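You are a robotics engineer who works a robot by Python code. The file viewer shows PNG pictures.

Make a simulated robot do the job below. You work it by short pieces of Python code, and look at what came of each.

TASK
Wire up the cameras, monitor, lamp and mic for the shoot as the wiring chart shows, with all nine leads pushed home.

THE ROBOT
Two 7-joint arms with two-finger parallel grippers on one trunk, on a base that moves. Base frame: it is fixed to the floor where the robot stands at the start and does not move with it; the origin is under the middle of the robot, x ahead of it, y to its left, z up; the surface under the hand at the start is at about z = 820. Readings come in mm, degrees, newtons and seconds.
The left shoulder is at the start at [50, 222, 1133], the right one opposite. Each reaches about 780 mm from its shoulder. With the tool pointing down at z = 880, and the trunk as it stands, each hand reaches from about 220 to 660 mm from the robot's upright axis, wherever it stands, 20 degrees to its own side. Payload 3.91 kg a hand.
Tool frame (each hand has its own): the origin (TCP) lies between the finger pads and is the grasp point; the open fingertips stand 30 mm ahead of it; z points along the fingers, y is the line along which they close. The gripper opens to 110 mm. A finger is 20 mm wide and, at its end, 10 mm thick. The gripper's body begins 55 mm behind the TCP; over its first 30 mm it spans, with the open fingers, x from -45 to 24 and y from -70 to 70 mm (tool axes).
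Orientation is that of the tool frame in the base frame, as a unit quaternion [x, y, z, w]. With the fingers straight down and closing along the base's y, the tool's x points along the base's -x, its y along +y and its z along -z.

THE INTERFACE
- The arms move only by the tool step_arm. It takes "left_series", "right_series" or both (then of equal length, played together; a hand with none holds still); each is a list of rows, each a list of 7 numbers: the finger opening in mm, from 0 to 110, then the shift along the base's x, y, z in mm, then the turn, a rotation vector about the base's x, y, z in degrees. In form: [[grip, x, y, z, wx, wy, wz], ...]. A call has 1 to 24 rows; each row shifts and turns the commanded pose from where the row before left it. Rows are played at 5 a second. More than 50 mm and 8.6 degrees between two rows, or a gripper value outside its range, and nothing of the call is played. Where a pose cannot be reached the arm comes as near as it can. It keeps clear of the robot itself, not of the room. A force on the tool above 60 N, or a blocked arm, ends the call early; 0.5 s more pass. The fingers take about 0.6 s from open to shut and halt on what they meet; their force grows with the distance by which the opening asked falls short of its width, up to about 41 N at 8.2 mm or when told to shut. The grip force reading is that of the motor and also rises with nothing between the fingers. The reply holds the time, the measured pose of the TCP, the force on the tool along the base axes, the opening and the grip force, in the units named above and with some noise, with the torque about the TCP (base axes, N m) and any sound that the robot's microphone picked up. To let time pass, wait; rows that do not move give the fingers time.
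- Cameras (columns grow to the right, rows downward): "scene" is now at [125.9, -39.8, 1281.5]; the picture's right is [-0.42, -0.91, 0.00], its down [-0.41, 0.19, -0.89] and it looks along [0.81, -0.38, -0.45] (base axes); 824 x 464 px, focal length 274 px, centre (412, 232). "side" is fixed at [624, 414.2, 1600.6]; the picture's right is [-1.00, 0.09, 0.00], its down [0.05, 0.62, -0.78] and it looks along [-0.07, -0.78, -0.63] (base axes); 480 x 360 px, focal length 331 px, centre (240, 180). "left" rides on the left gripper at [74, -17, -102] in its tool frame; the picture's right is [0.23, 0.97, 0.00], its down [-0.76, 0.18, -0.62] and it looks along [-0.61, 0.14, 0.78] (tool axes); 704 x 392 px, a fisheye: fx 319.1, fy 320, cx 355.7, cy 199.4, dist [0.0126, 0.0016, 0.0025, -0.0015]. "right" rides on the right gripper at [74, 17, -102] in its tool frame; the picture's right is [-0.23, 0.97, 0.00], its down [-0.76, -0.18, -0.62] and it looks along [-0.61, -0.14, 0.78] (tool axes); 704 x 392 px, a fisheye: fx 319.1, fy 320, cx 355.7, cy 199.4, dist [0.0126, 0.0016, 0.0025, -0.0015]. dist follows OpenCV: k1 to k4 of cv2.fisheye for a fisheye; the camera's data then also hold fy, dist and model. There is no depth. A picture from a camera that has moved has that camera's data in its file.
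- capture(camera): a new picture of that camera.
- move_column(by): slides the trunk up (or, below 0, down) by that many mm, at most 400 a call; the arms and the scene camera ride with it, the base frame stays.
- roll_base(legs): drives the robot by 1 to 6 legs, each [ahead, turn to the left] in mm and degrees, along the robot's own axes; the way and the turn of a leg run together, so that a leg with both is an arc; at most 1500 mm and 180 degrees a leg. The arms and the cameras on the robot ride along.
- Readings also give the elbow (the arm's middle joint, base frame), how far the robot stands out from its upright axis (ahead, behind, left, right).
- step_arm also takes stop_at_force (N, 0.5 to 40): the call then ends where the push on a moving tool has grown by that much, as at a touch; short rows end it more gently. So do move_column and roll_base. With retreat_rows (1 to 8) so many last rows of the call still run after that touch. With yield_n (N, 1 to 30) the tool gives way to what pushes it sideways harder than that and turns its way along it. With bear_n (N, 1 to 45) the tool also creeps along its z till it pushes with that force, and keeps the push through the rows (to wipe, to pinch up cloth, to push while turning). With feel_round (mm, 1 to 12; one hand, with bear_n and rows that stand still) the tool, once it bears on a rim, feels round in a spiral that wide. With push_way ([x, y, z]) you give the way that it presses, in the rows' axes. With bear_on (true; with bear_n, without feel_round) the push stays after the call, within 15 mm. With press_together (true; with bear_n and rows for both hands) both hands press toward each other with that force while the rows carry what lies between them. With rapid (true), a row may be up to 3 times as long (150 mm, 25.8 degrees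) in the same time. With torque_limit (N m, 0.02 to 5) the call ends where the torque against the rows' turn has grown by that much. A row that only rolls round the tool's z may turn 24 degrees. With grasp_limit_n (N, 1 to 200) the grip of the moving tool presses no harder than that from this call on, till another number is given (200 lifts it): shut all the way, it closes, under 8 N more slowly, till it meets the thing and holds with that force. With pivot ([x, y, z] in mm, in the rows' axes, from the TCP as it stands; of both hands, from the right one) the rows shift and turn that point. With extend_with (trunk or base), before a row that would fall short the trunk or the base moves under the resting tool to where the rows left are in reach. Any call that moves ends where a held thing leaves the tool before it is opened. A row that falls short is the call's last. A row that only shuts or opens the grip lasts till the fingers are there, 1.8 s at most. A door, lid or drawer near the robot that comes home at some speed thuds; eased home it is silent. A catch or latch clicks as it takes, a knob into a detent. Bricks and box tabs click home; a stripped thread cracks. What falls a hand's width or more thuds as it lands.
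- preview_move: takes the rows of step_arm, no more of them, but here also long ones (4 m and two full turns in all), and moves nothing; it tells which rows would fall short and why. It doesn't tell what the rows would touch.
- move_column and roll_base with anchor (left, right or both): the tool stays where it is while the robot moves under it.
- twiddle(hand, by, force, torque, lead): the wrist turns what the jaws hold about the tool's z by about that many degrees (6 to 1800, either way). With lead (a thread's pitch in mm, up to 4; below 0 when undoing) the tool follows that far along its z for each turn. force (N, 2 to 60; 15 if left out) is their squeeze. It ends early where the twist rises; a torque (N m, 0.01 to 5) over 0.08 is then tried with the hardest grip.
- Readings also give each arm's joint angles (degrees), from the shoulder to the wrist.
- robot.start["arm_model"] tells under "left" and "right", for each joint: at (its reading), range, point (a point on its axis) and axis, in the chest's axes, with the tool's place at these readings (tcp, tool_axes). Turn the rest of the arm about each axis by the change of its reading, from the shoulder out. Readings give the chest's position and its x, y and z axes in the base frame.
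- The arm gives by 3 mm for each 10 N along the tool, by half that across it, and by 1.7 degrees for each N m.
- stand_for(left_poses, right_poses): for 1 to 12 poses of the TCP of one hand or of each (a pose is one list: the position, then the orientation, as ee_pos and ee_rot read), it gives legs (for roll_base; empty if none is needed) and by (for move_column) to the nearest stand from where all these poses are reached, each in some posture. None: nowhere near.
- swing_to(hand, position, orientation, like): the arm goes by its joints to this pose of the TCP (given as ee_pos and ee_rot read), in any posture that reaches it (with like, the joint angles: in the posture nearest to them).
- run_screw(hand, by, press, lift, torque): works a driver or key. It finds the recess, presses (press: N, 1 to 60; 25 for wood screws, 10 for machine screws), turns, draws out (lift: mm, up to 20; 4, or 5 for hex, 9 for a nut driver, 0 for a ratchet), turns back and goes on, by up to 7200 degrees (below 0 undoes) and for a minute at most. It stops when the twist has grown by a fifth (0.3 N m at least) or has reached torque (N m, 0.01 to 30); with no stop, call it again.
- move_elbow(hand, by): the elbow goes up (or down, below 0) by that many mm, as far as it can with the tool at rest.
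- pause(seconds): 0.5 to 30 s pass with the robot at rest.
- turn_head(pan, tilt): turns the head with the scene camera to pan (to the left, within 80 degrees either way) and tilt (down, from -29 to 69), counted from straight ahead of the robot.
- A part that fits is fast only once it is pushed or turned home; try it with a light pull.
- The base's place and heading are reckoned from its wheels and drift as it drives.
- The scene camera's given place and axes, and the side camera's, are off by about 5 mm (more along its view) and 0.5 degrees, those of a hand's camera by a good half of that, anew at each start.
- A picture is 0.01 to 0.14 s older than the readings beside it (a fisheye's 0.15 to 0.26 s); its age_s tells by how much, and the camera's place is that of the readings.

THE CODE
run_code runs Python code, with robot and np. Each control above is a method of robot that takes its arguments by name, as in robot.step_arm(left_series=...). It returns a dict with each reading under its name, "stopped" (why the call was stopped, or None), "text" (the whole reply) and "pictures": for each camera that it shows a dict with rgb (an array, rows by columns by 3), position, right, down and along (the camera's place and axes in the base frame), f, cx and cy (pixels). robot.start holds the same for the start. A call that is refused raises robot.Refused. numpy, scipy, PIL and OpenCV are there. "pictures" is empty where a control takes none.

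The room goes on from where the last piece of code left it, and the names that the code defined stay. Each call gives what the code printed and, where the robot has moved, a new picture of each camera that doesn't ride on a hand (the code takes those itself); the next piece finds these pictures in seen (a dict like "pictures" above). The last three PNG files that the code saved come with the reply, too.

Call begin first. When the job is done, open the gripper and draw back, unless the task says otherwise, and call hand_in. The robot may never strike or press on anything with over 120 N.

Request:
begin()

```text
The code runs in /workdir/runs/start0.
clock: 0.0
left_ee_pos: [278.7, -30.8, 1242.4]
left_ee_rot: [0.0, 1.0, 0.0, 0.0]
left_contact_force: [0.4, -0.3, 0.8]
left_moment: [-0.02, 0.02, 0.0]
left_finger_gap: 110.1
left_grip_force: 0.0
left_joint angles: [128.7, 6.5, -72.7, 86.7, -50.2, 109.4, -86.4]
left_elbow: [280.0, 233.8, 1323.8]
right_ee_pos: [318.9, -338.6, 1204.3]
right_ee_rot: [-0.001, 1.0, 0.0, 0.0]
right_contact_force: [-0.2, 0.3, -0.2]
right_moment: [-0.01, 0.02, 0.01]
right_finger_gap: 110.2
right_grip_force: 0.1
right_joint angles: [-4.3, 122.3, 35.1, 103.8, -49.8, 106.5, -148.6]
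right_elbow: [78.4, -467.1, 1302.6]
trunk travel left (down, up): [-375.0, 107.0]
robot x, y, heading: [-2.1, -1.3, 0.1]
stands out: [366.0, 293.0, 298.0, 541.0]
chest position: [0.8, -0.4, 1132.8]
chest axes: [[1.0, 0.0, 0.0], [0.0, 1.0, 0.0], [0.0, 0.0, 1.0]]
head pan, tilt: [-24.9, 26.9]
at 0 s; pictures: scene, side
```

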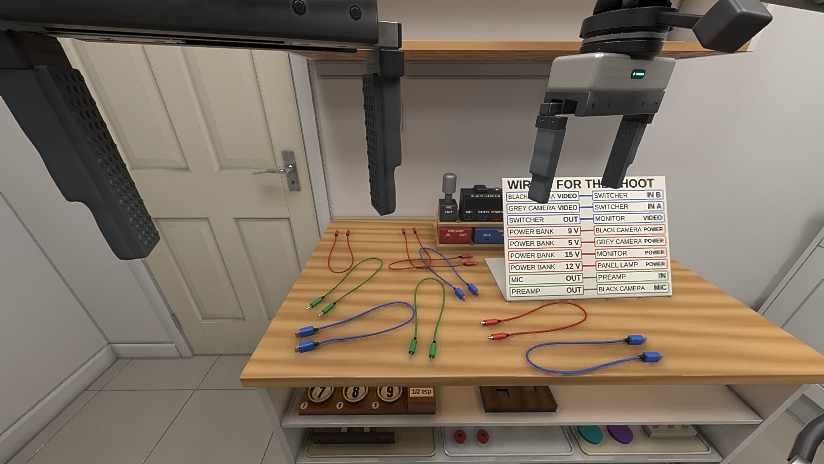

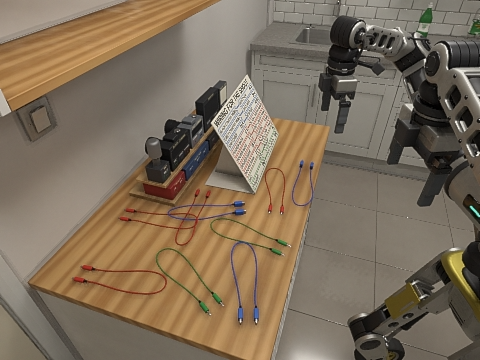

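```python
import json, time
from PIL import Image
s=robot.start
for k,v in s.items():
    if k=='pictures':
        for c,p in v.items():
            print(c,{kk:(vv if kk!='rgb' else vv.shape) for kk,vv in p.items()})
    elif k!='text': print(k,v)
print([m for m in dir(robot) if not m.startswith('_')])
r=robot.capture(camera='left'); print(r.keys()); print(r['text'])
Image.fromarray(r['pictures']['left']['rgb']).save('l.png')
print({kk:(vv if kk!='rgb' else vv.shape) for kk,vv in r['pictures']['left'].items()})
r=robot.capture(camera='right')
Image.fromarray(r['pictures']['right']['rgb']).save('r.png')
im=Image.fromarray(s['pictures']['scene']['rgb']).crop((412,140,700,320)).resize((1440,900),Image.LANCZOS); im.save('c.png')
```

```text
stopped None
clock 0.0
left_ee_pos [278.7, -30.8, 1242.4]
left_ee_rot [0.0, 1.0, 0.0, 0.0]
left_contact_force [0.4, -0.3, 0.8]
left_moment [-0.02, 0.02, 0.0]
left_finger_gap 110.1
left_grip_force 0.0
left_joint angles [128.7, 6.5, -72.7, 86.7, -50.2, 109.4, -86.4]
left_elbow [280.0, 233.8, 1323.8]
right_ee_pos [318.9, -338.6, 1204.3]
right_ee_rot [-0.001, 1.0, 0.0, 0.0]
right_contact_force [-0.2, 0.3, -0.2]
right_moment [-0.01, 0.02, 0.01]
right_finger_gap 110.2
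right_grip_force 0.1
right_joint angles [-4.3, 122.3, 35.1, 103.8, -49.8, 106.5, -148.6]
right_elbow [78.4, -467.1, 1302.6]
trunk travel left (down, up) [-375.0, 107.0]
robot x, y, heading [-2.1, -1.3, 0.1]
stands out [366.0, 293.0, 298.0, 541.0]
chest position [0.8, -0.4, 1132.8]
chest axes [[1.0, 0.0, 0.0], [0.0, 1.0, 0.0], [0.0, 0.0, 1.0]]
head pan, tilt [-24.9, 26.9]
scene {'position': array([ 125.9,  -39.8, 1281.5]), 'right': array([-0.4208, -0.9071,  0.    ]), 'down': array([-0.4103,  0.1903, -0.8919]), 'along': array([ 0.8091, -0.3753, -0.4522]), 'f': 274.4, 'cx': 412.0, 'cy': 232.0, 'age_s': 0.016, 'rgb': (464, 824, 3)}
right {'position': array([ 246.5, -320.2, 1306.1]), 'right': array([ 0.227 ,  0.9739, -0.0014]), 'down': array([ 0.7619, -0.1767,  0.6232]), 'along': array([ 0.6067, -0.1426, -0.7822]), 'f': 319.1, 'cx': 355.7, 'cy': 199.4, 'fy': 320.0, 'dist': array([ 0.0126,  0.0016,  0.0025, -0.0015]), 'model': 'fisheye', 'age_s': 0.196, 'rgb': (392, 704, 3)}
left {'position': array([ 203.9,  -49.2, 1342.3]), 'right': array([-0.2289,  0.9734, -0.0021]), 'down': array([0.7609, 0.1802, 0.6233]), 'along': array([ 0.6071,  0.141 , -0.782 ]), 'f': 319.1, 'cx': 355.7, 'cy': 199.4, 'fy': 320.0, 'dist': array([ 0.0126,  0.0016,  0.0025, -0.0015]), 'model': 'fisheye', 'age_s': 0.205, 'rgb': (392, 704, 3)}
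side {'position': array([ 624. ,  414.2, 1600.6]), 'right': array([-0.9964,  0.085 ,  0.    ]), 'down': array([ 0.0532,  0.6238, -0.7797]), 'along': array([-0.0663, -0.7769, -0.6261]), 'f': 331.3, 'cx': 240.0, 'cy': 180.0, 'age_s': 0.099, 'rgb': (360, 480, 3)}
arm_model {'left': {'at': [128.72, 6.47, -72.73, 86.73, -50.24, 109.4, -86.45], 'range': [[-66.0, 170.0], [-23.0, 147.0], [-147.0, 147.0], [2.0, 144.0], [-164.0, 164.0], [-115.0, 115.0], [-172.0, 172.0]], 'point': [[50.0, 157.8, 0.0], [50.0, 222.2, 0.0], [119.2, 232.3, 55.5], [278.7, 236.8, 190.9], [289.0, 153.4, 233.8], [277.8, -30.8, 299.2], [277.8, -30.9, 244.2]], 'axis': [[0.0, -1.0, 0.0], [-0.6255, 0.0, 0.7802], [-0.7753, -0.1128, -0.6215], [0.6234, -0.295, -0.7241], [0.0573, 0.9409, -0.3339], [0.9982, -0.0606, 0.0007], [-0.0006, 0.0019, 1.0]], 'slides': [False, False, False, False, False, False, False], 'tcp': [277.9, -31.2, 109.2], 'tool_axes': [[-1.0, -0.0014, -0.0006], [-0.0014, 1.0, -0.0019], [0.0006, -0.0019, -1.0]]}, 'right': {'at': [-4.34, 122.3, 35.13, 103.81, -49.83, 106.49, -148.6], 'range': [[-66.0, 170.0], [-23.0, 147.0], [-147.0, 147.0], [2.0, 144.0], [-164.0, 164.0], [-115.0, 115.0], [-172.0, 172.0]], 'point': [[50.0, -157.8, 0.0], [50.0, -222.2, 0.0], [53.6, -297.7, 47.6], [79.1, -467.6, 167.0], [159.3, -436.5, 205.6], [319.5, -338.5, 261.1], [319.5, -338.5, 206.1]], 'axis': [[0.0, -1.0, 0.0], [-0.9971, 0.0, 0.0756], [0.0404, -0.8453, 0.5328], [-0.5216, 0.437, 0.7328], [0.818, 0.5004, 0.2838], [-0.5219, 0.853, 0.0001], [-0.0001, 0.0001, -1.0]], 'slides': [False, False, False, False, False, False, False], 'tcp': [319.5, -338.5, 71.1], 'tool_axes': [[-1.0, -0.0011, 0.0001], [-0.0011, 1.0, 0.0001], [-0.0001, 0.0001, -1.0]]}}
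['Refused', 'start']
dict_keys(['stopped', 'text', 'taken', 'pictures'])
taken
{'position': array([ 203.9,  -49.2, 1342.3]), 'right': array([-0.2289,  0.9734, -0.0021]), 'down': array([0.7609, 0.1802, 0.6233]), 'along': array([ 0.6071,  0.141 , -0.782 ]), 'f': 319.1, 'cx': 355.7, 'cy': 199.4, 'fy': 320.0, 'dist': array([ 0.0126,  0.0016,  0.0025, -0.0015]), 'model': 'fisheye', 'age_s': 0.205, 'rgb': (392, 704, 3)}
at 0 s; pictures: l.png, r.png, c.png
```

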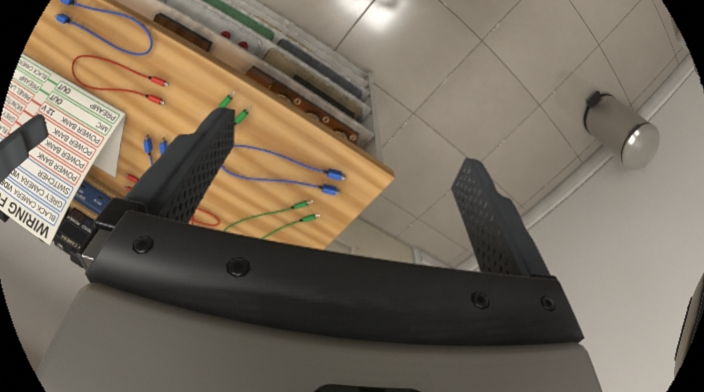

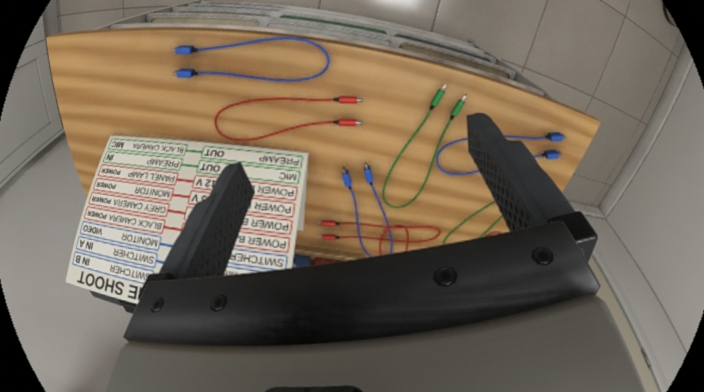

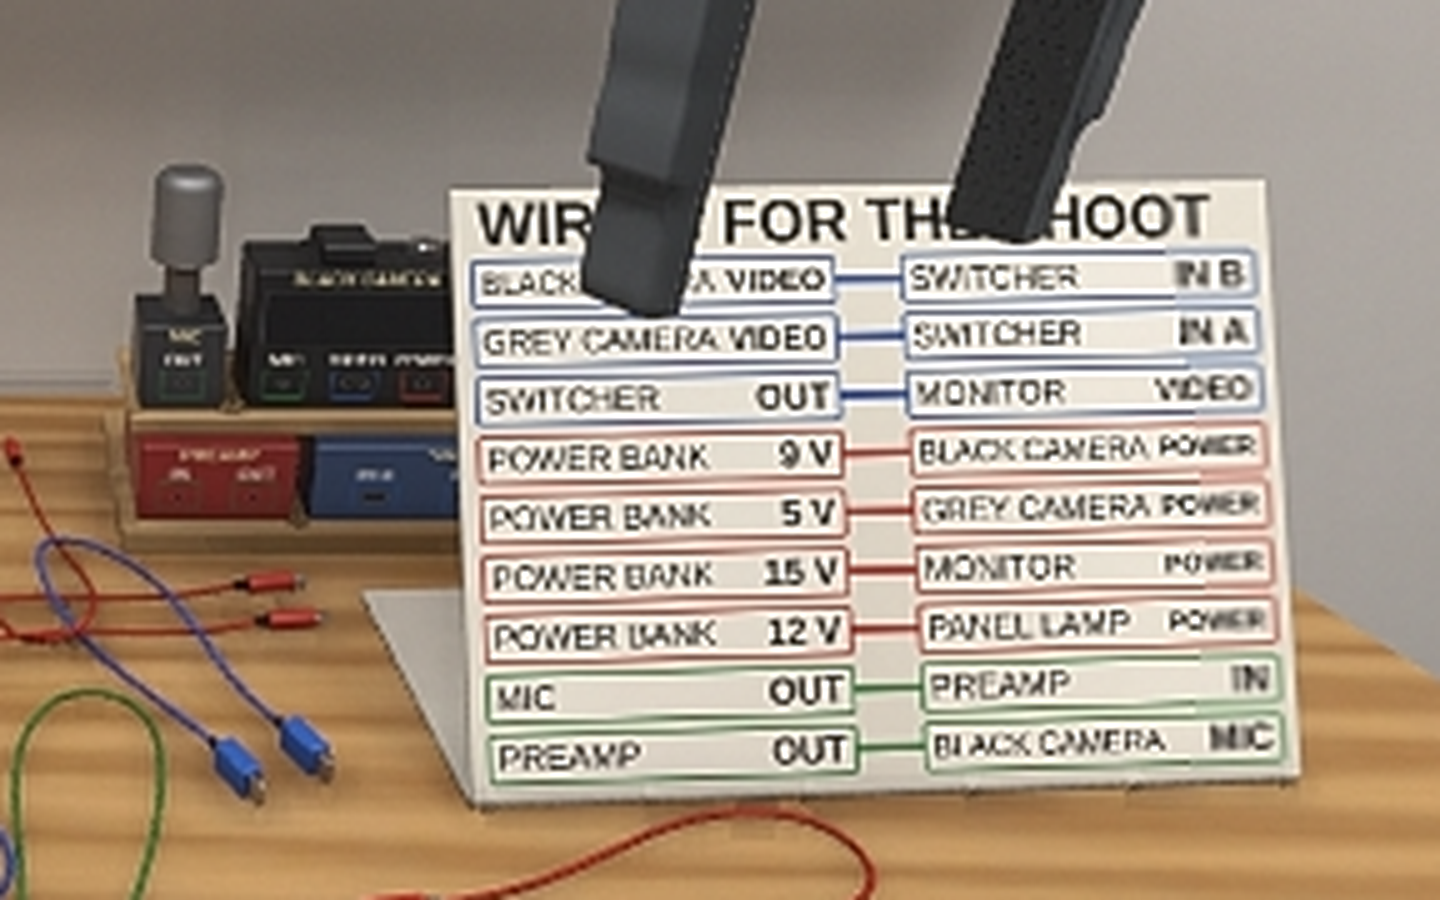

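```python
import cv2
from scipy.spatial.transform import Rotation as Rot
np.set_printoptions(precision=1,suppress=True,linewidth=160)
def ray(p,u,v):
    if p.get('model')=='fisheye':
        x=(u-p['cx'])/p['f']; y=(v-p['cy'])/p['fy']
        td=np.hypot(x,y); th=td; k=p['dist']
        for _ in range(12):
            th=td/(1+k[0]*th**2+k[1]*th**4+k[2]*th**6+k[3]*th**8)
        if td<1e-9: d=np.array([0,0,1.])
        else: d=np.array([np.sin(th)*x/td,np.sin(th)*y/td,np.cos(th)])
    else:
        d=np.array([(u-p['cx'])/p['f'],(v-p['cy'])/p['f'],1.]); d/=np.linalg.norm(d)
    return d[0]*np.array(p['right'])+d[1]*np.array(p['down'])+d[2]*np.array(p['along'])
def proj(p,X):
    X=np.asarray(X,float); d=X-np.array(p['position'])
    x=d@np.array(p['right']); y=d@np.array(p['down']); z=d@np.array(p['along'])
    if p.get('model')=='fisheye':
        r=np.hypot(x,y); th=np.arctan2(r,z); k=p['dist']
        td=th*(1+k[0]*th**2+k[1]*th**4+k[2]*th**6+k[3]*th**8)
        s=td/np.maximum(r,1e-9)
        return np.stack([p['cx']+p['f']*x*s,p['cy']+p['fy']*y*s],-1)
    return np.stack([p['cx']+p['f']*x/z,p['cy']+p['f']*y/z],-1)
def onz(p,u,v,z):
    d=ray(p,u,v); o=np.array(p['position']); return o+d*(z-o[2])/d[2]
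def onplane(p,u,v,P0,n):
    d=ray(p,u,v); o=np.array(p['position']); return o+d*((np.array(P0)-o)@n)/(d@n)
def tri(obs):
    A=np.zeros((3,3));b=np.zeros(3)
    for p,u,v in obs:
        d=ray(p,u,v);M=np.eye(3)-np.outer(d,d);A+=M;b+=M@np.array(p['position'])
    X=np.linalg.solve(A,b)
    return X,[float(np.linalg.norm(proj(p,X)-[u,v])) for p,u,v in obs]
def topview(p,x0,x1,y0,y1,z,s=1.0):
    # image: up=+x, left=+y
    xs=np.arange(x1,x0,-1/s); ys=np.arange(y1,y0,-1/s)
    Y,X=np.meshgrid(ys,xs); P=np.stack([X,Y,np.full_like(X,z)],-1)
    uv=proj(p,P).astype(np.float32)
    im=cv2.remap(p['rgb'],uv[...,0],uv[...,1],cv2.INTER_CUBIC)
    return im
def save(im,n): Image.fromarray(np.ascontiguousarray(im)).save(n)
def crop(p,u0,v0,u1,v1,s,n):
    im=Image.fromarray(p['rgb']).crop((u0,v0,u1,v1)).resize((int((u1-u0)*s),int((v1-v0)*s)),Image.LANCZOS); im.save(n)
sc=robot.start['pictures']['scene']; sd=robot.start['pictures']['side']
for nm,uv in dict(FL=(240,378),FR=(824,376),BL=(334,220),chartL=(507,301),chartR=(672,295),chartBackL=(485,258),rackL=(436,249)).items():
    print(nm,onz(sc,*uv,820))
for nm,uv in dict(a=(28,283),b=(329,126),c=(275,120),chart1=(255,193),chart2=(206,183),chart3=(278,134),rack=(128,193),rack2=(174,203)).items():
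    print(nm,onz(sd,*uv,820))
print(tri([(sc,507,301),(sd,255,193)]),tri([(sc,502,178),(sd,211,122)]),tri([(sc,665,176),(sd,246,75)]),tri([(sc,449,174),(sd,153,139)]))
save(topview(sc,250,1000,-900,300,820),'t1.png');save(topview(sd,250,1000,-900,300,820),'t2.png')
crop(sd,100,60,340,260,5,'c.png')
```

```text
FL [551.4 106.9 820. ]
FR [ 106.8 -860.9  820. ]
BL [1183.2 -180.3  820. ]
chartL [ 508.1 -477.4  820. ]
chartR [ 348.  -876.5  820. ]
chartBackL [ 691.9 -554.5  820. ]
rackL [ 805.1 -442.5  820. ]
a [1152.3 -158.6  820. ]
b [  88.  -924.4  820. ]
c [  332.3 -1003.9   820. ]
chart1 [ 494.  -475.6  820. ]
chart2 [ 668.9 -547.4  820. ]
chart3 [ 340.6 -872.8  820. ]
rack [ 948.1 -514.3  820. ]
rack2 [ 779.9 -447.1  820. ]
(array([ 496.1, -462.8,  833.3]), [0.6252585472761842, 0.4237239340365044]) (array([ 635.7, -519.8, 1091.8]), [1.1116721354155428, 0.8322825290624918]) (array([ 483.6, -919.4, 1086.5]), [2.5800401945791074, 1.324862254759653]) (array([ 816.3, -480.9, 1062.6]), [0.8297352119238145, 0.7940228209670713])
at 0 s; pictures: t1.png, t2.png, c.png
```

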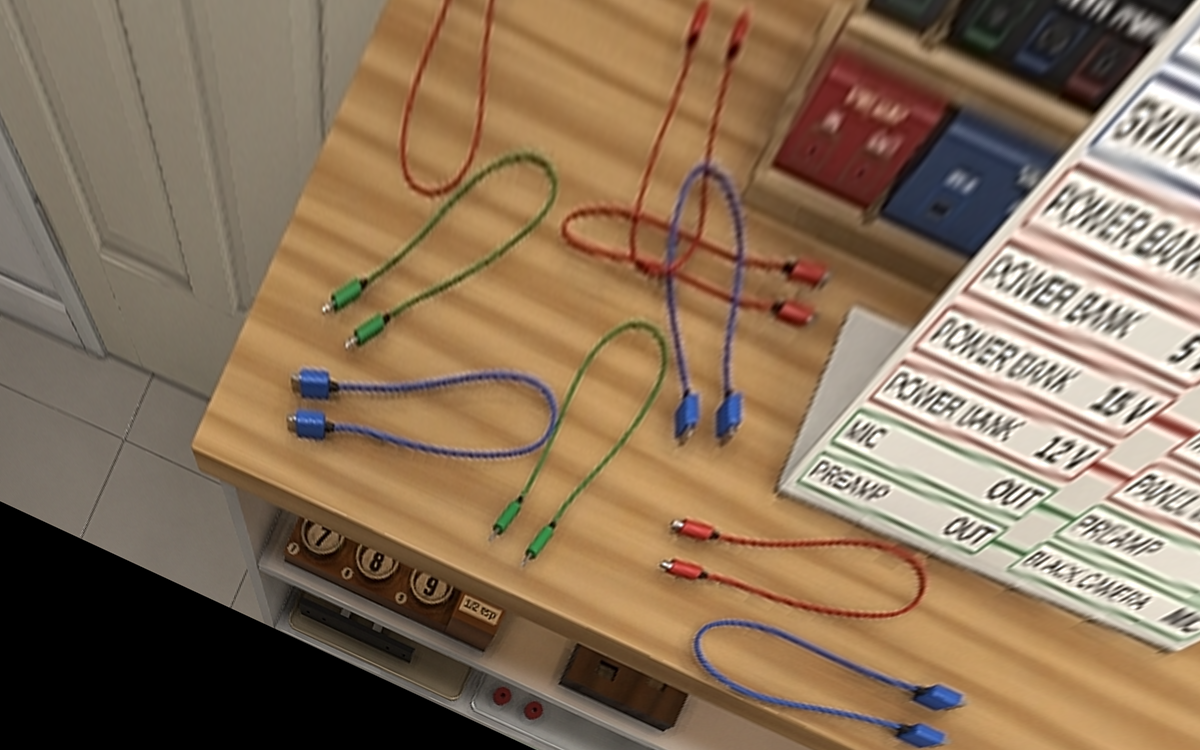

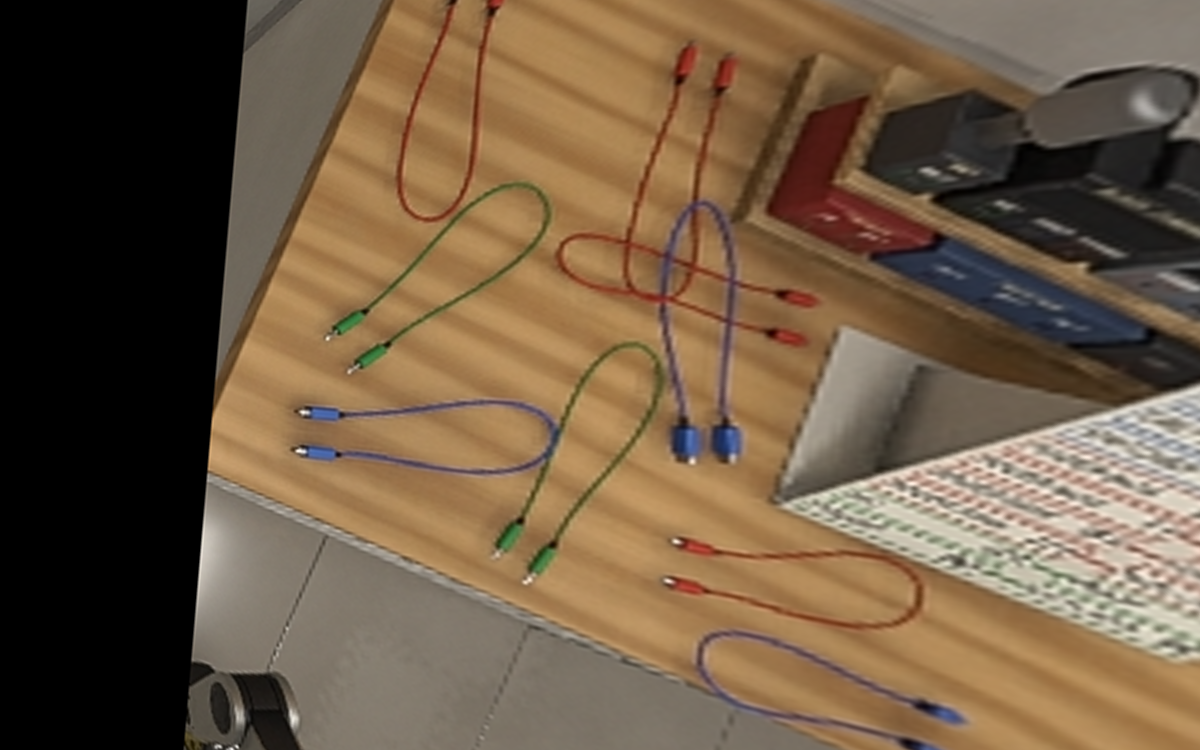

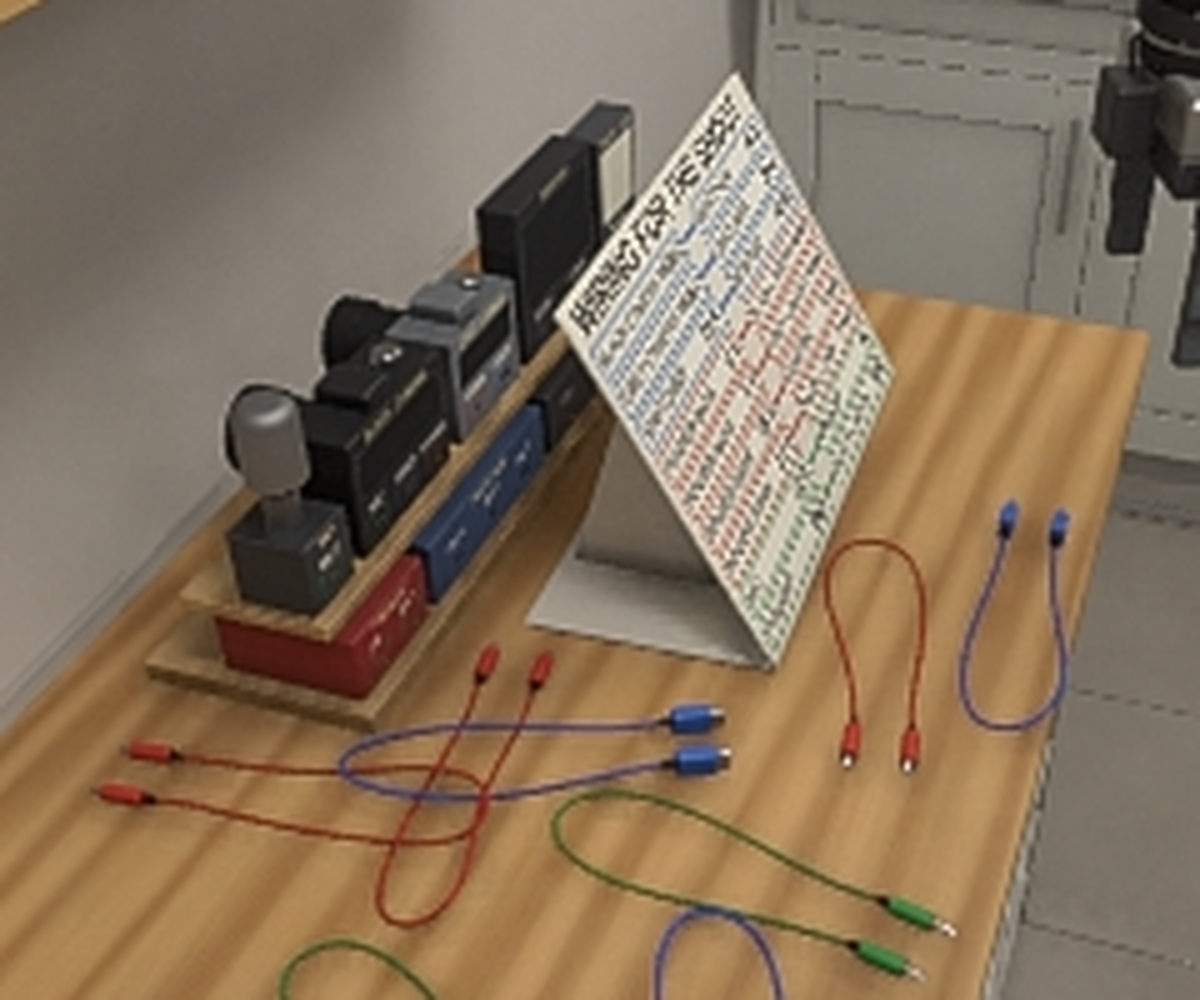

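```python
ims=[]
for pan,tilt in [(-75,30),(-25,65),(40,35)]:
    r=robot.turn_head(pan=pan,tilt=tilt)
    p=robot.capture(camera='scene')['pictures']['scene']
    ims.append(p)
    save(p['rgb'],f'h{len(ims)}.png')
print(r['text'])
r=robot.turn_head(pan=-25,tilt=27)
```

```text
clock: 5.4
left_ee_pos: [278.7, -30.8, 1242.4]
left_ee_rot: [0.0, 1.0, 0.0, 0.0]
left_contact_force: [0.1, -0.5, 0.7]
left_moment: [0.0, 0.01, 0.01]
left_finger_gap: 110.1
left_grip_force: 0.1
left_joint angles: [128.7, 6.5, -72.7, 86.7, -50.2, 109.4, -86.4]
left_elbow: [280.0, 233.8, 1323.8]
right_ee_pos: [318.9, -338.6, 1204.3]
right_ee_rot: [-0.001, 1.0, 0.0, 0.0]
right_contact_force: [0.8, -1.1, -0.3]
right_moment: [0.02, -0.01, -0.02]
right_finger_gap: 110.2
right_grip_force: 0.0
right_joint angles: [-4.3, 122.3, 35.1, 103.8, -49.8, 106.5, -148.6]
right_elbow: [78.4, -467.1, 1302.6]
trunk travel left (down, up): [-375.0, 107.0]
robot x, y, heading: [-2.1, -1.3, 0.1]
stands out: [366.0, 293.0, 298.0, 541.0]
chest position: [0.8, -0.4, 1132.8]
chest axes: [[1.0, 0.0, 0.0], [0.0, 1.0, 0.0], [0.0, 0.0, 1.0]]
head pan, tilt: [40.0, 35.0]
at 7 s; pictures: scene, side, h1.png, h2.png, h3.png
```

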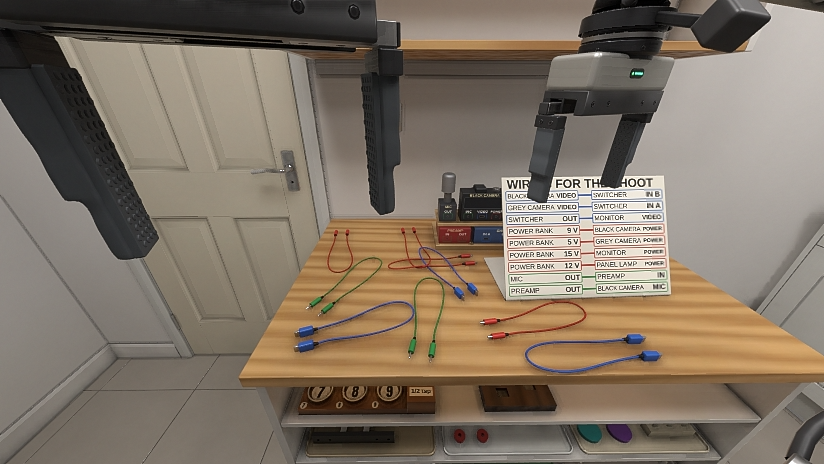

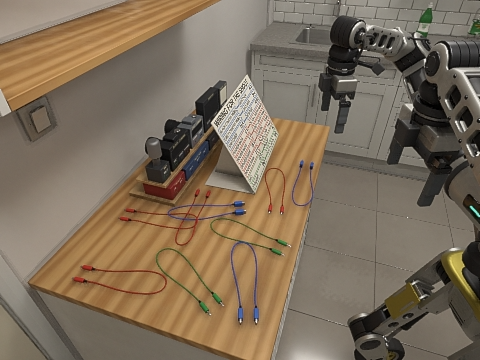

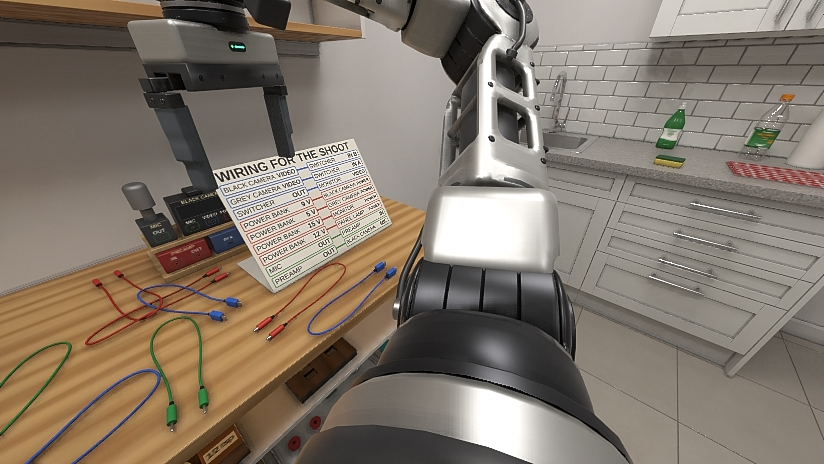

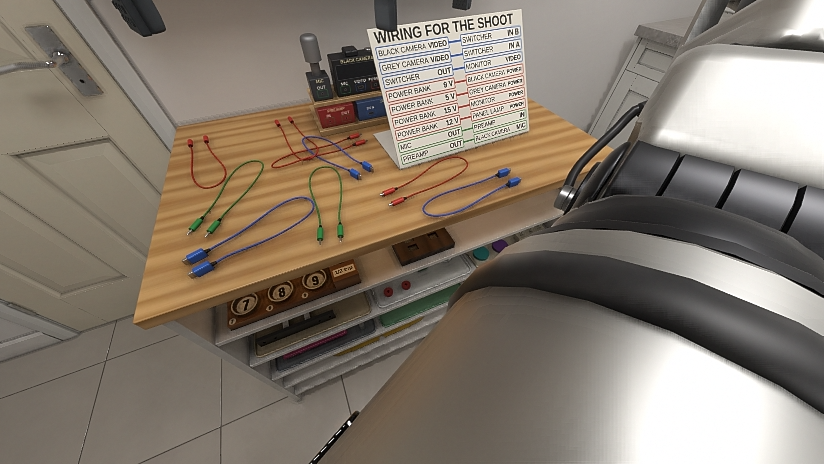

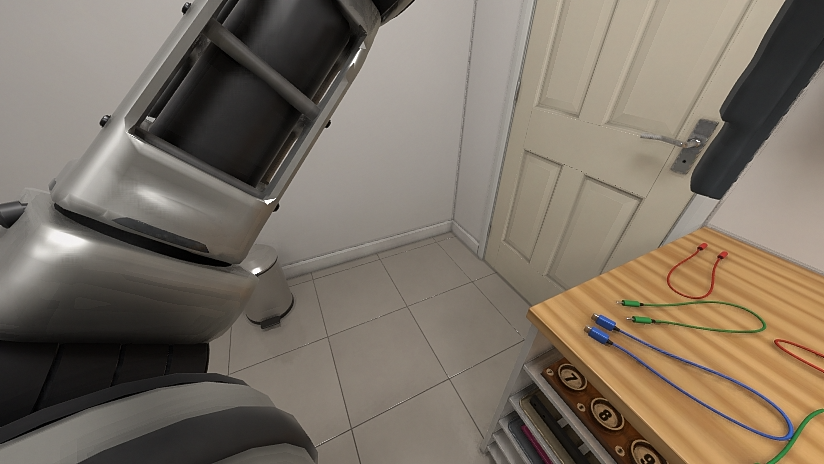

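```python
Z0=833
a=onz(sc,240,378,Z0);b=onz(sc,824,376,Z0)
print(a,b,np.degrees(np.arctan2(*(a-b)[1::-1]))-90)
a=onz(sd,329,126,Z0);b=onz(sd,296,262,Z0);print(a,b,np.degrees(np.arctan2(*(b-a)[1::-1]))-90)
HD=-25.0
RT=Rot.from_euler('z',HD,degrees=True).as_matrix()  # table->base
def T(X): return RT.T@np.asarray(X,float)
def B(X): return RT@np.asarray(X,float)
for nm,uv in dict(FL=(240,378),FR=(824,376),BL=(334,220),chartL=(507,301),chartR=(672,295),chartBackL=(485,258),rackL=(436,249)).items():
    print(nm,T(onz(sc,*uv,Z0)))
for nm,uv in dict(a=(28,283),b=(329,126),c=(275,120),chart1=(255,193),chart2=(205.5,185),chart3=(279,135),rack=(129,194),rack2=(174,205),supp=(215,171)).items():
    print(nm,T(onz(sd,*uv,Z0)))
for o in [[(sc,502,178),(sd,211,122)],[(sc,665,176),(sd,247,75)],[(sc,449,174),(sd,153,139)]]: print(T(tri(o)[0]))
def toT(p):
    q=dict(p)
    for k in ['position','right','down','along']: q[k]=T(p[k])
    return q
def grid(im,x0,x1,y0,y1,s,step=100):
    im=im.copy()
    for x in range(int(np.ceil(x0/step))*step,int(x1),step):
        v=int((x1-x)*s); cv2.line(im,(0,v),(12,v),(255,255,255),1); cv2.putText(im,str(x),(14,v+4),0,0.4,(255,255,255),1)
        for y in range(int(np.ceil(y0/step))*step,int(y1),step):
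            u=int((y1-y)*s); cv2.drawMarker(im,(u,v),(255,255,255),cv2.MARKER_CROSS,7,1)
    for y in range(int(np.ceil(y0/step))*step,int(y1),step):
        u=int((y1-y)*s); cv2.putText(im,str(y),(u-12,12),0,0.4,(255,255,255),1)
    return im
save(grid(topview(toT(sc),400,1200,-900,400,Z0+3),400,1200,-900,400,1),'t1.png');save(grid(topview(toT(sd),400,1200,-900,400,Z0+3),400,1200,-900,400,1),'t2.png')
# shelf
print(T(tri([(sc,293,46),(sd,0,90)])[0]))
```

```text
[539.5 102.7 833. ] [ 107.4 -837.8  833. ] -24.674216703117366
[  96.9 -902.1  833. ] [ 416.4 -155.7  833. ] -23.168863050275988
FL [445.5 321.1 833. ]
FR [ 451.4 -713.9  833. ]
BL [1119.9  327.7  833. ]
chartL [ 647.3 -211.3  833. ]
chartR [ 670.2 -628.6  833. ]
chartBackL [ 840.9 -203.7  833. ]
rackL [894.6 -58.6 833. ]
a [1099.4  348.1  833. ]
b [ 469.1 -776.6  833. ]
c [ 719.9 -745.9  833. ]
chart1 [ 644.5 -207.9  833. ]
chart2 [ 827.  -188.1  833. ]
chart3 [ 666.4 -618.8  833. ]
rack [1058.7  -50.4  833. ]
rack2 [882.5 -54.9 833. ]
supp [ 828.2 -277.2  833. ]
[ 795.8 -202.4 1091.8]
[ 820.9 -623.7 1088.6]
[ 943.   -90.8 1062.6]
[ 917.9  303.1 1382.6]
at 7 s; pictures: t1.png, t2.png
```

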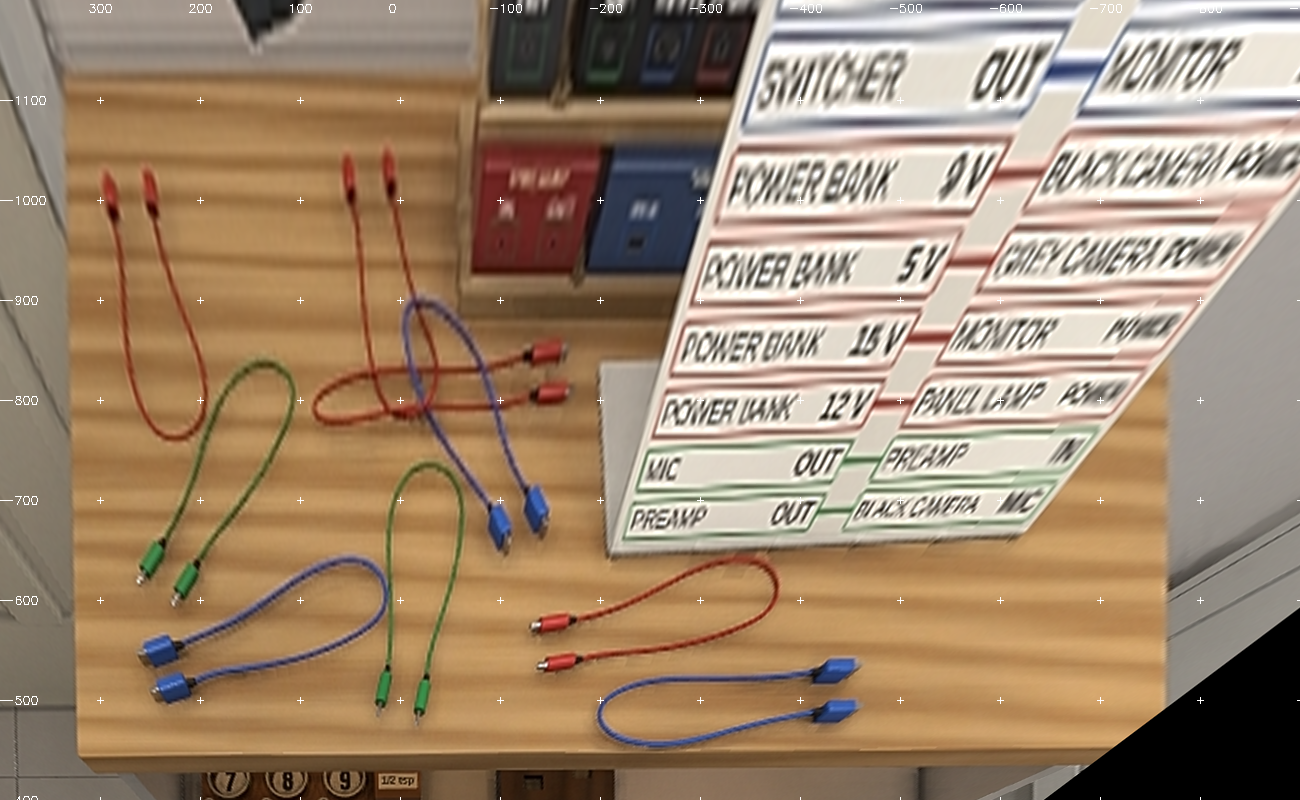

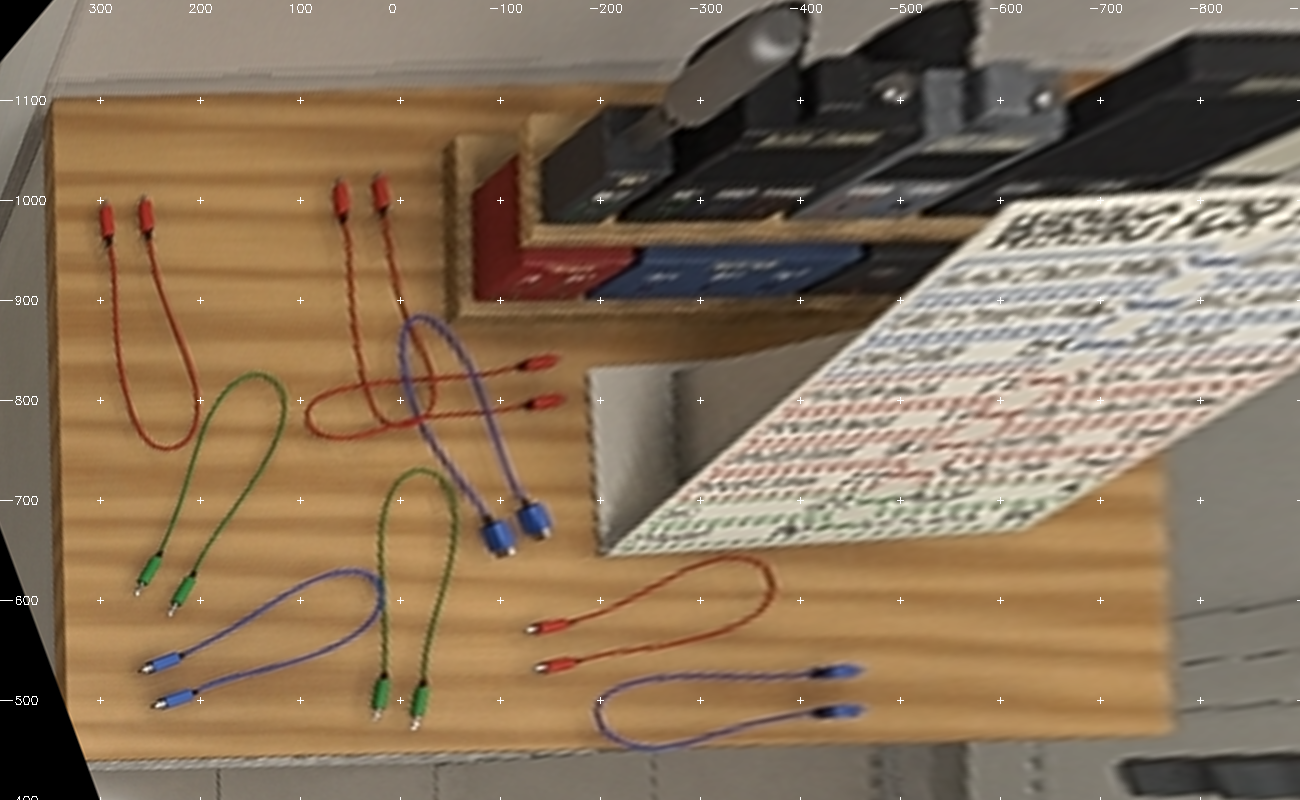

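```python
from scipy.optimize import least_squares
AM=robot.start['arm_model']
S=dict(robot.start)
def upd(r):
    for k,v in r.items():
        if k not in('pictures',): S[k]=v
    return r
upd(r)
def fk(h,q,full=False):
    m=AM[h]; R=np.eye(3); t=np.zeros(3); pts=[]
    for i in range(7):
        a=np.array(m['axis'][i]);a=a/np.linalg.norm(a); p=np.array(m['point'][i])
        pts.append(R@p+t)
        Ri=Rot.from_rotvec(a*np.radians(q[i]-m['at'][i])).as_matrix()
        t=t+R@(p-Ri@p); R=R@Ri
    P=R@np.array(m['tcp'])+t; Rt=R@np.array(m['tool_axes']).T
    return (P,Rt,pts) if full else (P,Rt)
def ik(h,P,R,q0,margin=4,wmid=0.02):
    rg=np.array(AM[h]['range']); lo=rg[:,0]+margin; hi=rg[:,1]-margin; mid=(lo+hi)/2
    def f(q):
        p,r=fk(h,q)
        return np.r_[p-P,np.degrees(Rot.from_matrix(r@R.T).as_rotvec())*3,wmid*(q-mid)/(hi-lo)*100]
    s=least_squares(f,np.clip(q0,lo+.1,hi-.1),bounds=(lo,hi),max_nfev=60)
    return s.x,np.linalg.norm(s.fun[:6])
def toolR(yaw,tilt,roll=0):
    # yaw: heading of plug nose (deg); tilt: tool z from straight down towards the nose; roll about nose axis
    R0=np.diag([-1.,1,-1])
    return Rot.from_euler('z',yaw,degrees=True).as_matrix()@Rot.from_euler('x',roll,degrees=True).as_matrix()@Rot.from_euler('y',-tilt,degrees=True).as_matrix()@R0
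print(toolR(0,45))
for h in['left','right']:
    print(fk(h,S[h+'_joint angles'])[0]+S['chest position'])
    P,Rt,pts=fk(h,[0,0,0,2,0,0,0],True); print(P,Rt,np.array(pts))
t=time.time()
rng=np.random.default_rng(0)
def iks(h,P,R,n=6):
    rg=np.array(AM[h]['range']); out=[]
    for i in range(n):
        q0=rg.mean(1)+rng.uniform(-.35,.35,7)*(rg[:,1]-rg[:,0])
        q,e=ik(h,P,R,q0)
        if e<2 and not any(np.abs(q-o).max()<10 for o in out): out.append(q)
    return out
for P,yaw,tilt in [((700,-222,-150),0,45),((740,-222,-150),0,45),((700,-222,-150),0,35),((680,-100,-150),0,40),((400,-350,-50),0,40)]:
    print(P,tilt)
    for q in iks('right',np.array(P),toolR(yaw,tilt)): print('  ',q,fk('right',q,True)[2][3])
print(time.time()-t)
```

```text
[[-0.7  0.   0.7]
 [ 0.   1.   0. ]
 [-0.7  0.  -0.7]]
[ 278.7  -31.5 1242.2]
[  66.7  222.3 -776. ] [[-1. -0.  0.]
 [-0.  1.  0.]
 [-0.  0. -1.]] [[  50.   157.8    0. ]
 [  50.   222.2    0. ]
 [  50.   222.2  -89.3]
 [  70.   222.2 -297.6]
 [  53.2  222.3 -390.4]
 [  60.   222.3 -586.1]
 [  61.9  222.3 -641.1]]
[ 320.2 -338.9 1204. ]
[  66.8 -222.2 -775.9] [[-1.  0.  0.]
 [ 0.  1. -0.]
 [-0. -0. -1.]] [[  50.  -157.8    0. ]
 [  50.  -222.2    0. ]
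 [  50.  -222.2  -89.3]
 [  70.  -222.2 -297.6]
 [  53.2 -222.2 -390.3]
 [  60.1 -222.2 -586.1]
 [  62.  -222.2 -641. ]]
(700, -222, -150) 45
   [ 74.7  29.1 -63.7  64.8  45.6 -62.2  34.6] [ 311.7 -351.1  -62.2]
   [ 58.2  10.9 -18.1  64.8  14.8 -74.8  11.7] [ 309.3 -272.3 -138.6]
   [  83.2   31.4  -80.4   64.8 -125.2   56.1 -139.5] [ 312.7 -360.6  -28. ]
(740, -222, -150) 45
   [  88.4   22.2  -90.1   45.3 -112.4   48.  -148.2] [ 332.9 -316.3   -7.8]
   [ 70.9  14.  -37.5  45.3  29.6 -62.5  16.4] [ 330.9 -282.2  -80.4]
(700, -222, -150) 35
   [ 72.1 -19.   44.2  53.5 141.2  75.7 159.7] [ 326.5 -138.5  -74.2]
   [  90.5   26.2  -89.8   53.5 -107.5   59.9 -148.1] [ 325.8 -335.8    2.6]
   [ 71.4  18.2 -41.9  53.4  36.9 -76.3  19.4] [ 326.6 -302.4  -77.6]
(680, -100, -150) 40
   [ 77.7  14.6 -67.   62.1  42.4 -72.   44.7] [ 337.5 -279.6  -54.7]
   [  92.6   16.8  -95.9   62.1 -117.    60.1 -125.4] [ 340.4 -289.2   11. ]
   [ 68.    8.3 -45.4  62.1  25.6 -78.6  34.5] [ 330.2 -250.8  -98.1]
(400, -350, -50) 40
   [ 40.6  93.7 -19.6 131.3  80.  -73.4  42.1] [  56.4 -519.6   21.5]
   [166.  -10.3 142.5 131.3  84.7  35.3  79.2] [ 136.7 -181.2  282.4]
   [ 18.3  80.2   9.3 131.3  74.8 -86.7  39.1] [  83.7 -516.   -38.8]
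3.3469982147216797
at 7 s; pictures: none, as the robot has not moved
```

```python
import pickle,os
TO=np.zeros(3)   # table-frame origin in base frame
def Tp(X): return RT.T@(np.asarray(X,float)-TO)
def Bp(X): return RT@np.asarray(X,float)+TO
def toT(p):
    q=dict(p); q['position']=Tp(p['position'])
    for k in ['right','down','along']: q[k]=T(p[k])
    return q
def pose(h): return Tp(S[h+'_ee_pos']), RT.T@Rot.from_quat(S[h+'_ee_rot']).as_matrix()
def ang(R):  # yaw,tilt,roll of toolR
    e=Rot.from_matrix(R@np.diag([-1.,1,-1])).as_euler('ZXY',degrees=True); return np.array([e[0],-e[2],e[1]])
def force(h): return T(S[h+'_contact_force'])
GR={'left':110.,'right':110.}
def st(h=None):
    for hh in ([h] if h else ['left','right']):
        P,R=pose(hh); print(hh,'P',P,'ytr',ang(R),'F',force(hh),'gap',S[hh+'_finger_gap'],'gf',S[hh+'_grip_force'],'q',np.round(S[hh+'_joint angles']).astype(int).tolist(),'elb',Tp(S[hh+'_elbow']).round())
    if not h:
        x,y,hd=S['robot x, y, heading']; print('base',Tp([x,y,0])[:2],round(hd-HD,1),'out',S['stands out'],'chest',Tp(S['chest position']),'travel',S['trunk travel left (down, up)'],'t',S['clock'])
def extra(r):
    std=('clock','left_','right_','trunk travel','robot x','stands out','chest','head pan')
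    t=[l for l in r['text'].split('\n') if not l.startswith(std) and l.strip()]
    if t or r.get('stopped'): print('  >>',r.get('stopped'),'|',' | '.join(t))
def do(name,**kw):
    r=getattr(robot,name)(**kw); upd(r); extra(r); return r
def chestT():
    return Tp(S['chest position']), RT.T@np.array(S['chest axes']).T
def quatB(R): return Rot.from_matrix(RT@R).as_quat().tolist()
def swing(h,P,R,like=None):
    kw=dict(hand=h,position=Bp(P).tolist(),orientation=quatB(R))
    if like is not None: kw['like']=[float(x) for x in like]
    return do('swing_to',**kw)
def ikT(h,P,R,q0=None,**kw):
    c,C=chestT()
    return ik(h,C.T@(np.array(P,float)-c),C.T@R,np.array(S[h+'_joint angles'] if q0 is None else q0,float),**kw)
def cap(c):
    p=robot.capture(camera=c)['pictures'][c]; q=toT(p)
    if c in('left','right'): q['P'],q['R']=pose(c)
    return q
r=do('roll_base',legs=[[0,-25]]); st()
r=do('turn_head',pan=0,tilt=30)
for h,sg in(('left',1),('right',-1)):
    P=np.array([380,sg*330,1080.]);R=toolR(-sg*10,40)
    q,e=ikT(h,P,R,[40,60,-20,120,60,-70,40] if h=='right' else [40,60,20,120,-60,-70,-40]); print(h,q,e)
```

```text
left P [ 277.9  -34.5 1242.5] ytr [-0.5  0.  -0.1] F [-0.3  0.9 -0.5] gap 110.1 gf 0.1 q [129, 6, -73, 87, -50, 109, -86] elb [ 283.  236. 1325.]
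right P [ 316.4 -340.9 1204.3] ytr [-0.4 -0.   0. ] F [-0.3 -0.5  1.3] gap 110.2 gf 0.1 q [-4, 122, 35, 104, -50, 106, -149] elb [  73. -470. 1301.]
base [-0.2 -0.9] -0.6 out [367.0, 293.0, 298.0, 541.0] chest [   1.     0.2 1132.8] travel [-375.0, 107.0] t 8.9
left [ 10.2  71.5  23.3 135.1  78.3 -92.7  29.1] 0.006019592847613651
right [ 13.2  74.7  17.8 134.4  79.1 -88.9  30. ] 0.006243011571320306
at 10 s; pictures: scene, side
```

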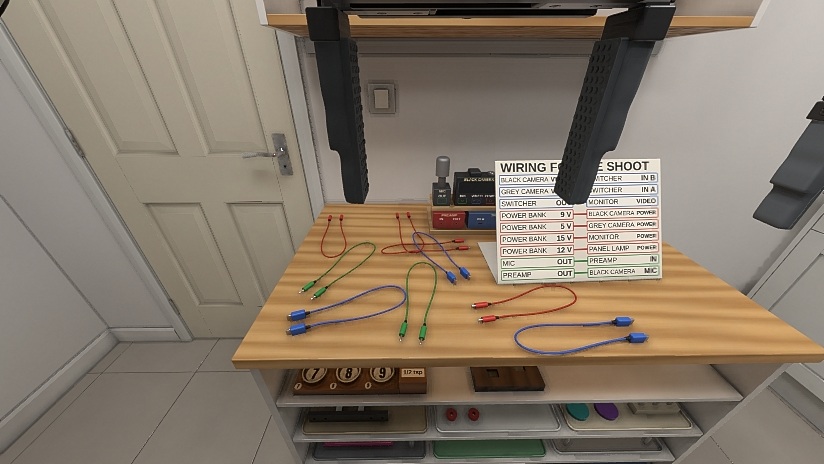

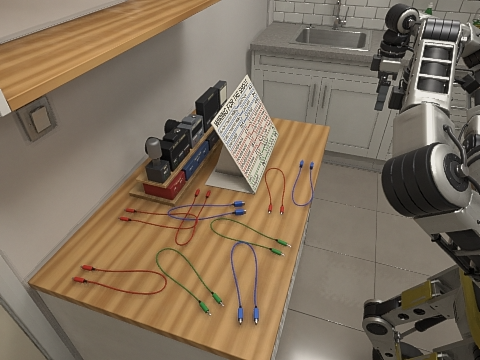

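```python
def mv(h,P=None,R=None,grip=None,step=35,astep=7.5,hold=0,fix=True,tol=0.8,**kw):
    P0,R0=pose(h)
    P=P0 if P is None else np.array(P,float); R=R0 if R is None else R
    if grip is not None: GR[h]=float(grip)
    d=B(P-P0); w=B(np.degrees(Rot.from_matrix(R@R0.T).as_rotvec()))
    n=int(max(1,np.ceil(np.linalg.norm(d)/step),np.ceil(np.linalg.norm(w)/astep)))
    rows=[[GR[h],*(d/n),*(w/n)] for _ in range(n)]+[[GR[h],0,0,0,0,0,0]]*hold
    rows=[[float(x) for x in r] for r in rows]
    for i in range(0,len(rows),24):
        r=do('step_arm',**{h+'_series':rows[i:i+24]},**kw)
        if r['stopped']: return r
    P1,R1=pose(h); e=np.linalg.norm(P-P1); ea=np.degrees(Rot.from_matrix(R@R1.T).magnitude())
    if e>4 or ea>2: print('  mv err',P-P1,round(ea,1))
    elif fix and (e>tol or ea>0.5): return mv(h,P,R,fix=False,**kw)
    return r
for h,sg in(('right',-1),('left',1)):
    P=np.array([400,sg*340,1120.]);R=toolR(-sg*10,40)
    q,e=ikT(h,P,R,[15,70,15,130,78,-88,30]); print(h,q,e)
    try: swing(h,P,R,q)
    except robot.Refused as ex: print('ref',ex)
st()
L=cap('left');Rr=cap('right');save(L['rgb'][::-1,::-1],'l.png');save(Rr['rgb'][::-1,::-1],'r.png')
```

```text
right [ 48.5  84.6 -16.2 126.3  86.9 -83.3  29. ] 0.00413490569871584
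left [ 25.5  82.5   8.2 127.1  85.4 -86.1  28.3] 0.007040009835447036
left P [ 400.   339.8 1118.7] ytr [-10.1  40.1   0.2] F [ 1.1 -0.6  0.5] gap 110.1 gf 0.1 q [27, 83, 6, 127, 86, -86, 28] elb [  88.  518. 1115.]
right P [ 400.8 -340.4 1120. ] ytr [ 9.8 40.  -0.1] F [ 0.4 -0.1 -0.6] gap 110.2 gf 0.0 q [42, 83, -10, 127, 86, -84, 29] elb [  84. -518. 1122.]
base [-0.2 -0.9] -0.6 out [441.0, 293.0, 584.0, 584.0] chest [  -0.7    0.2 1136.3] travel [-380.0, 103.0] t 21.3
at 21 s; pictures: scene, side, l.png, r.png
```

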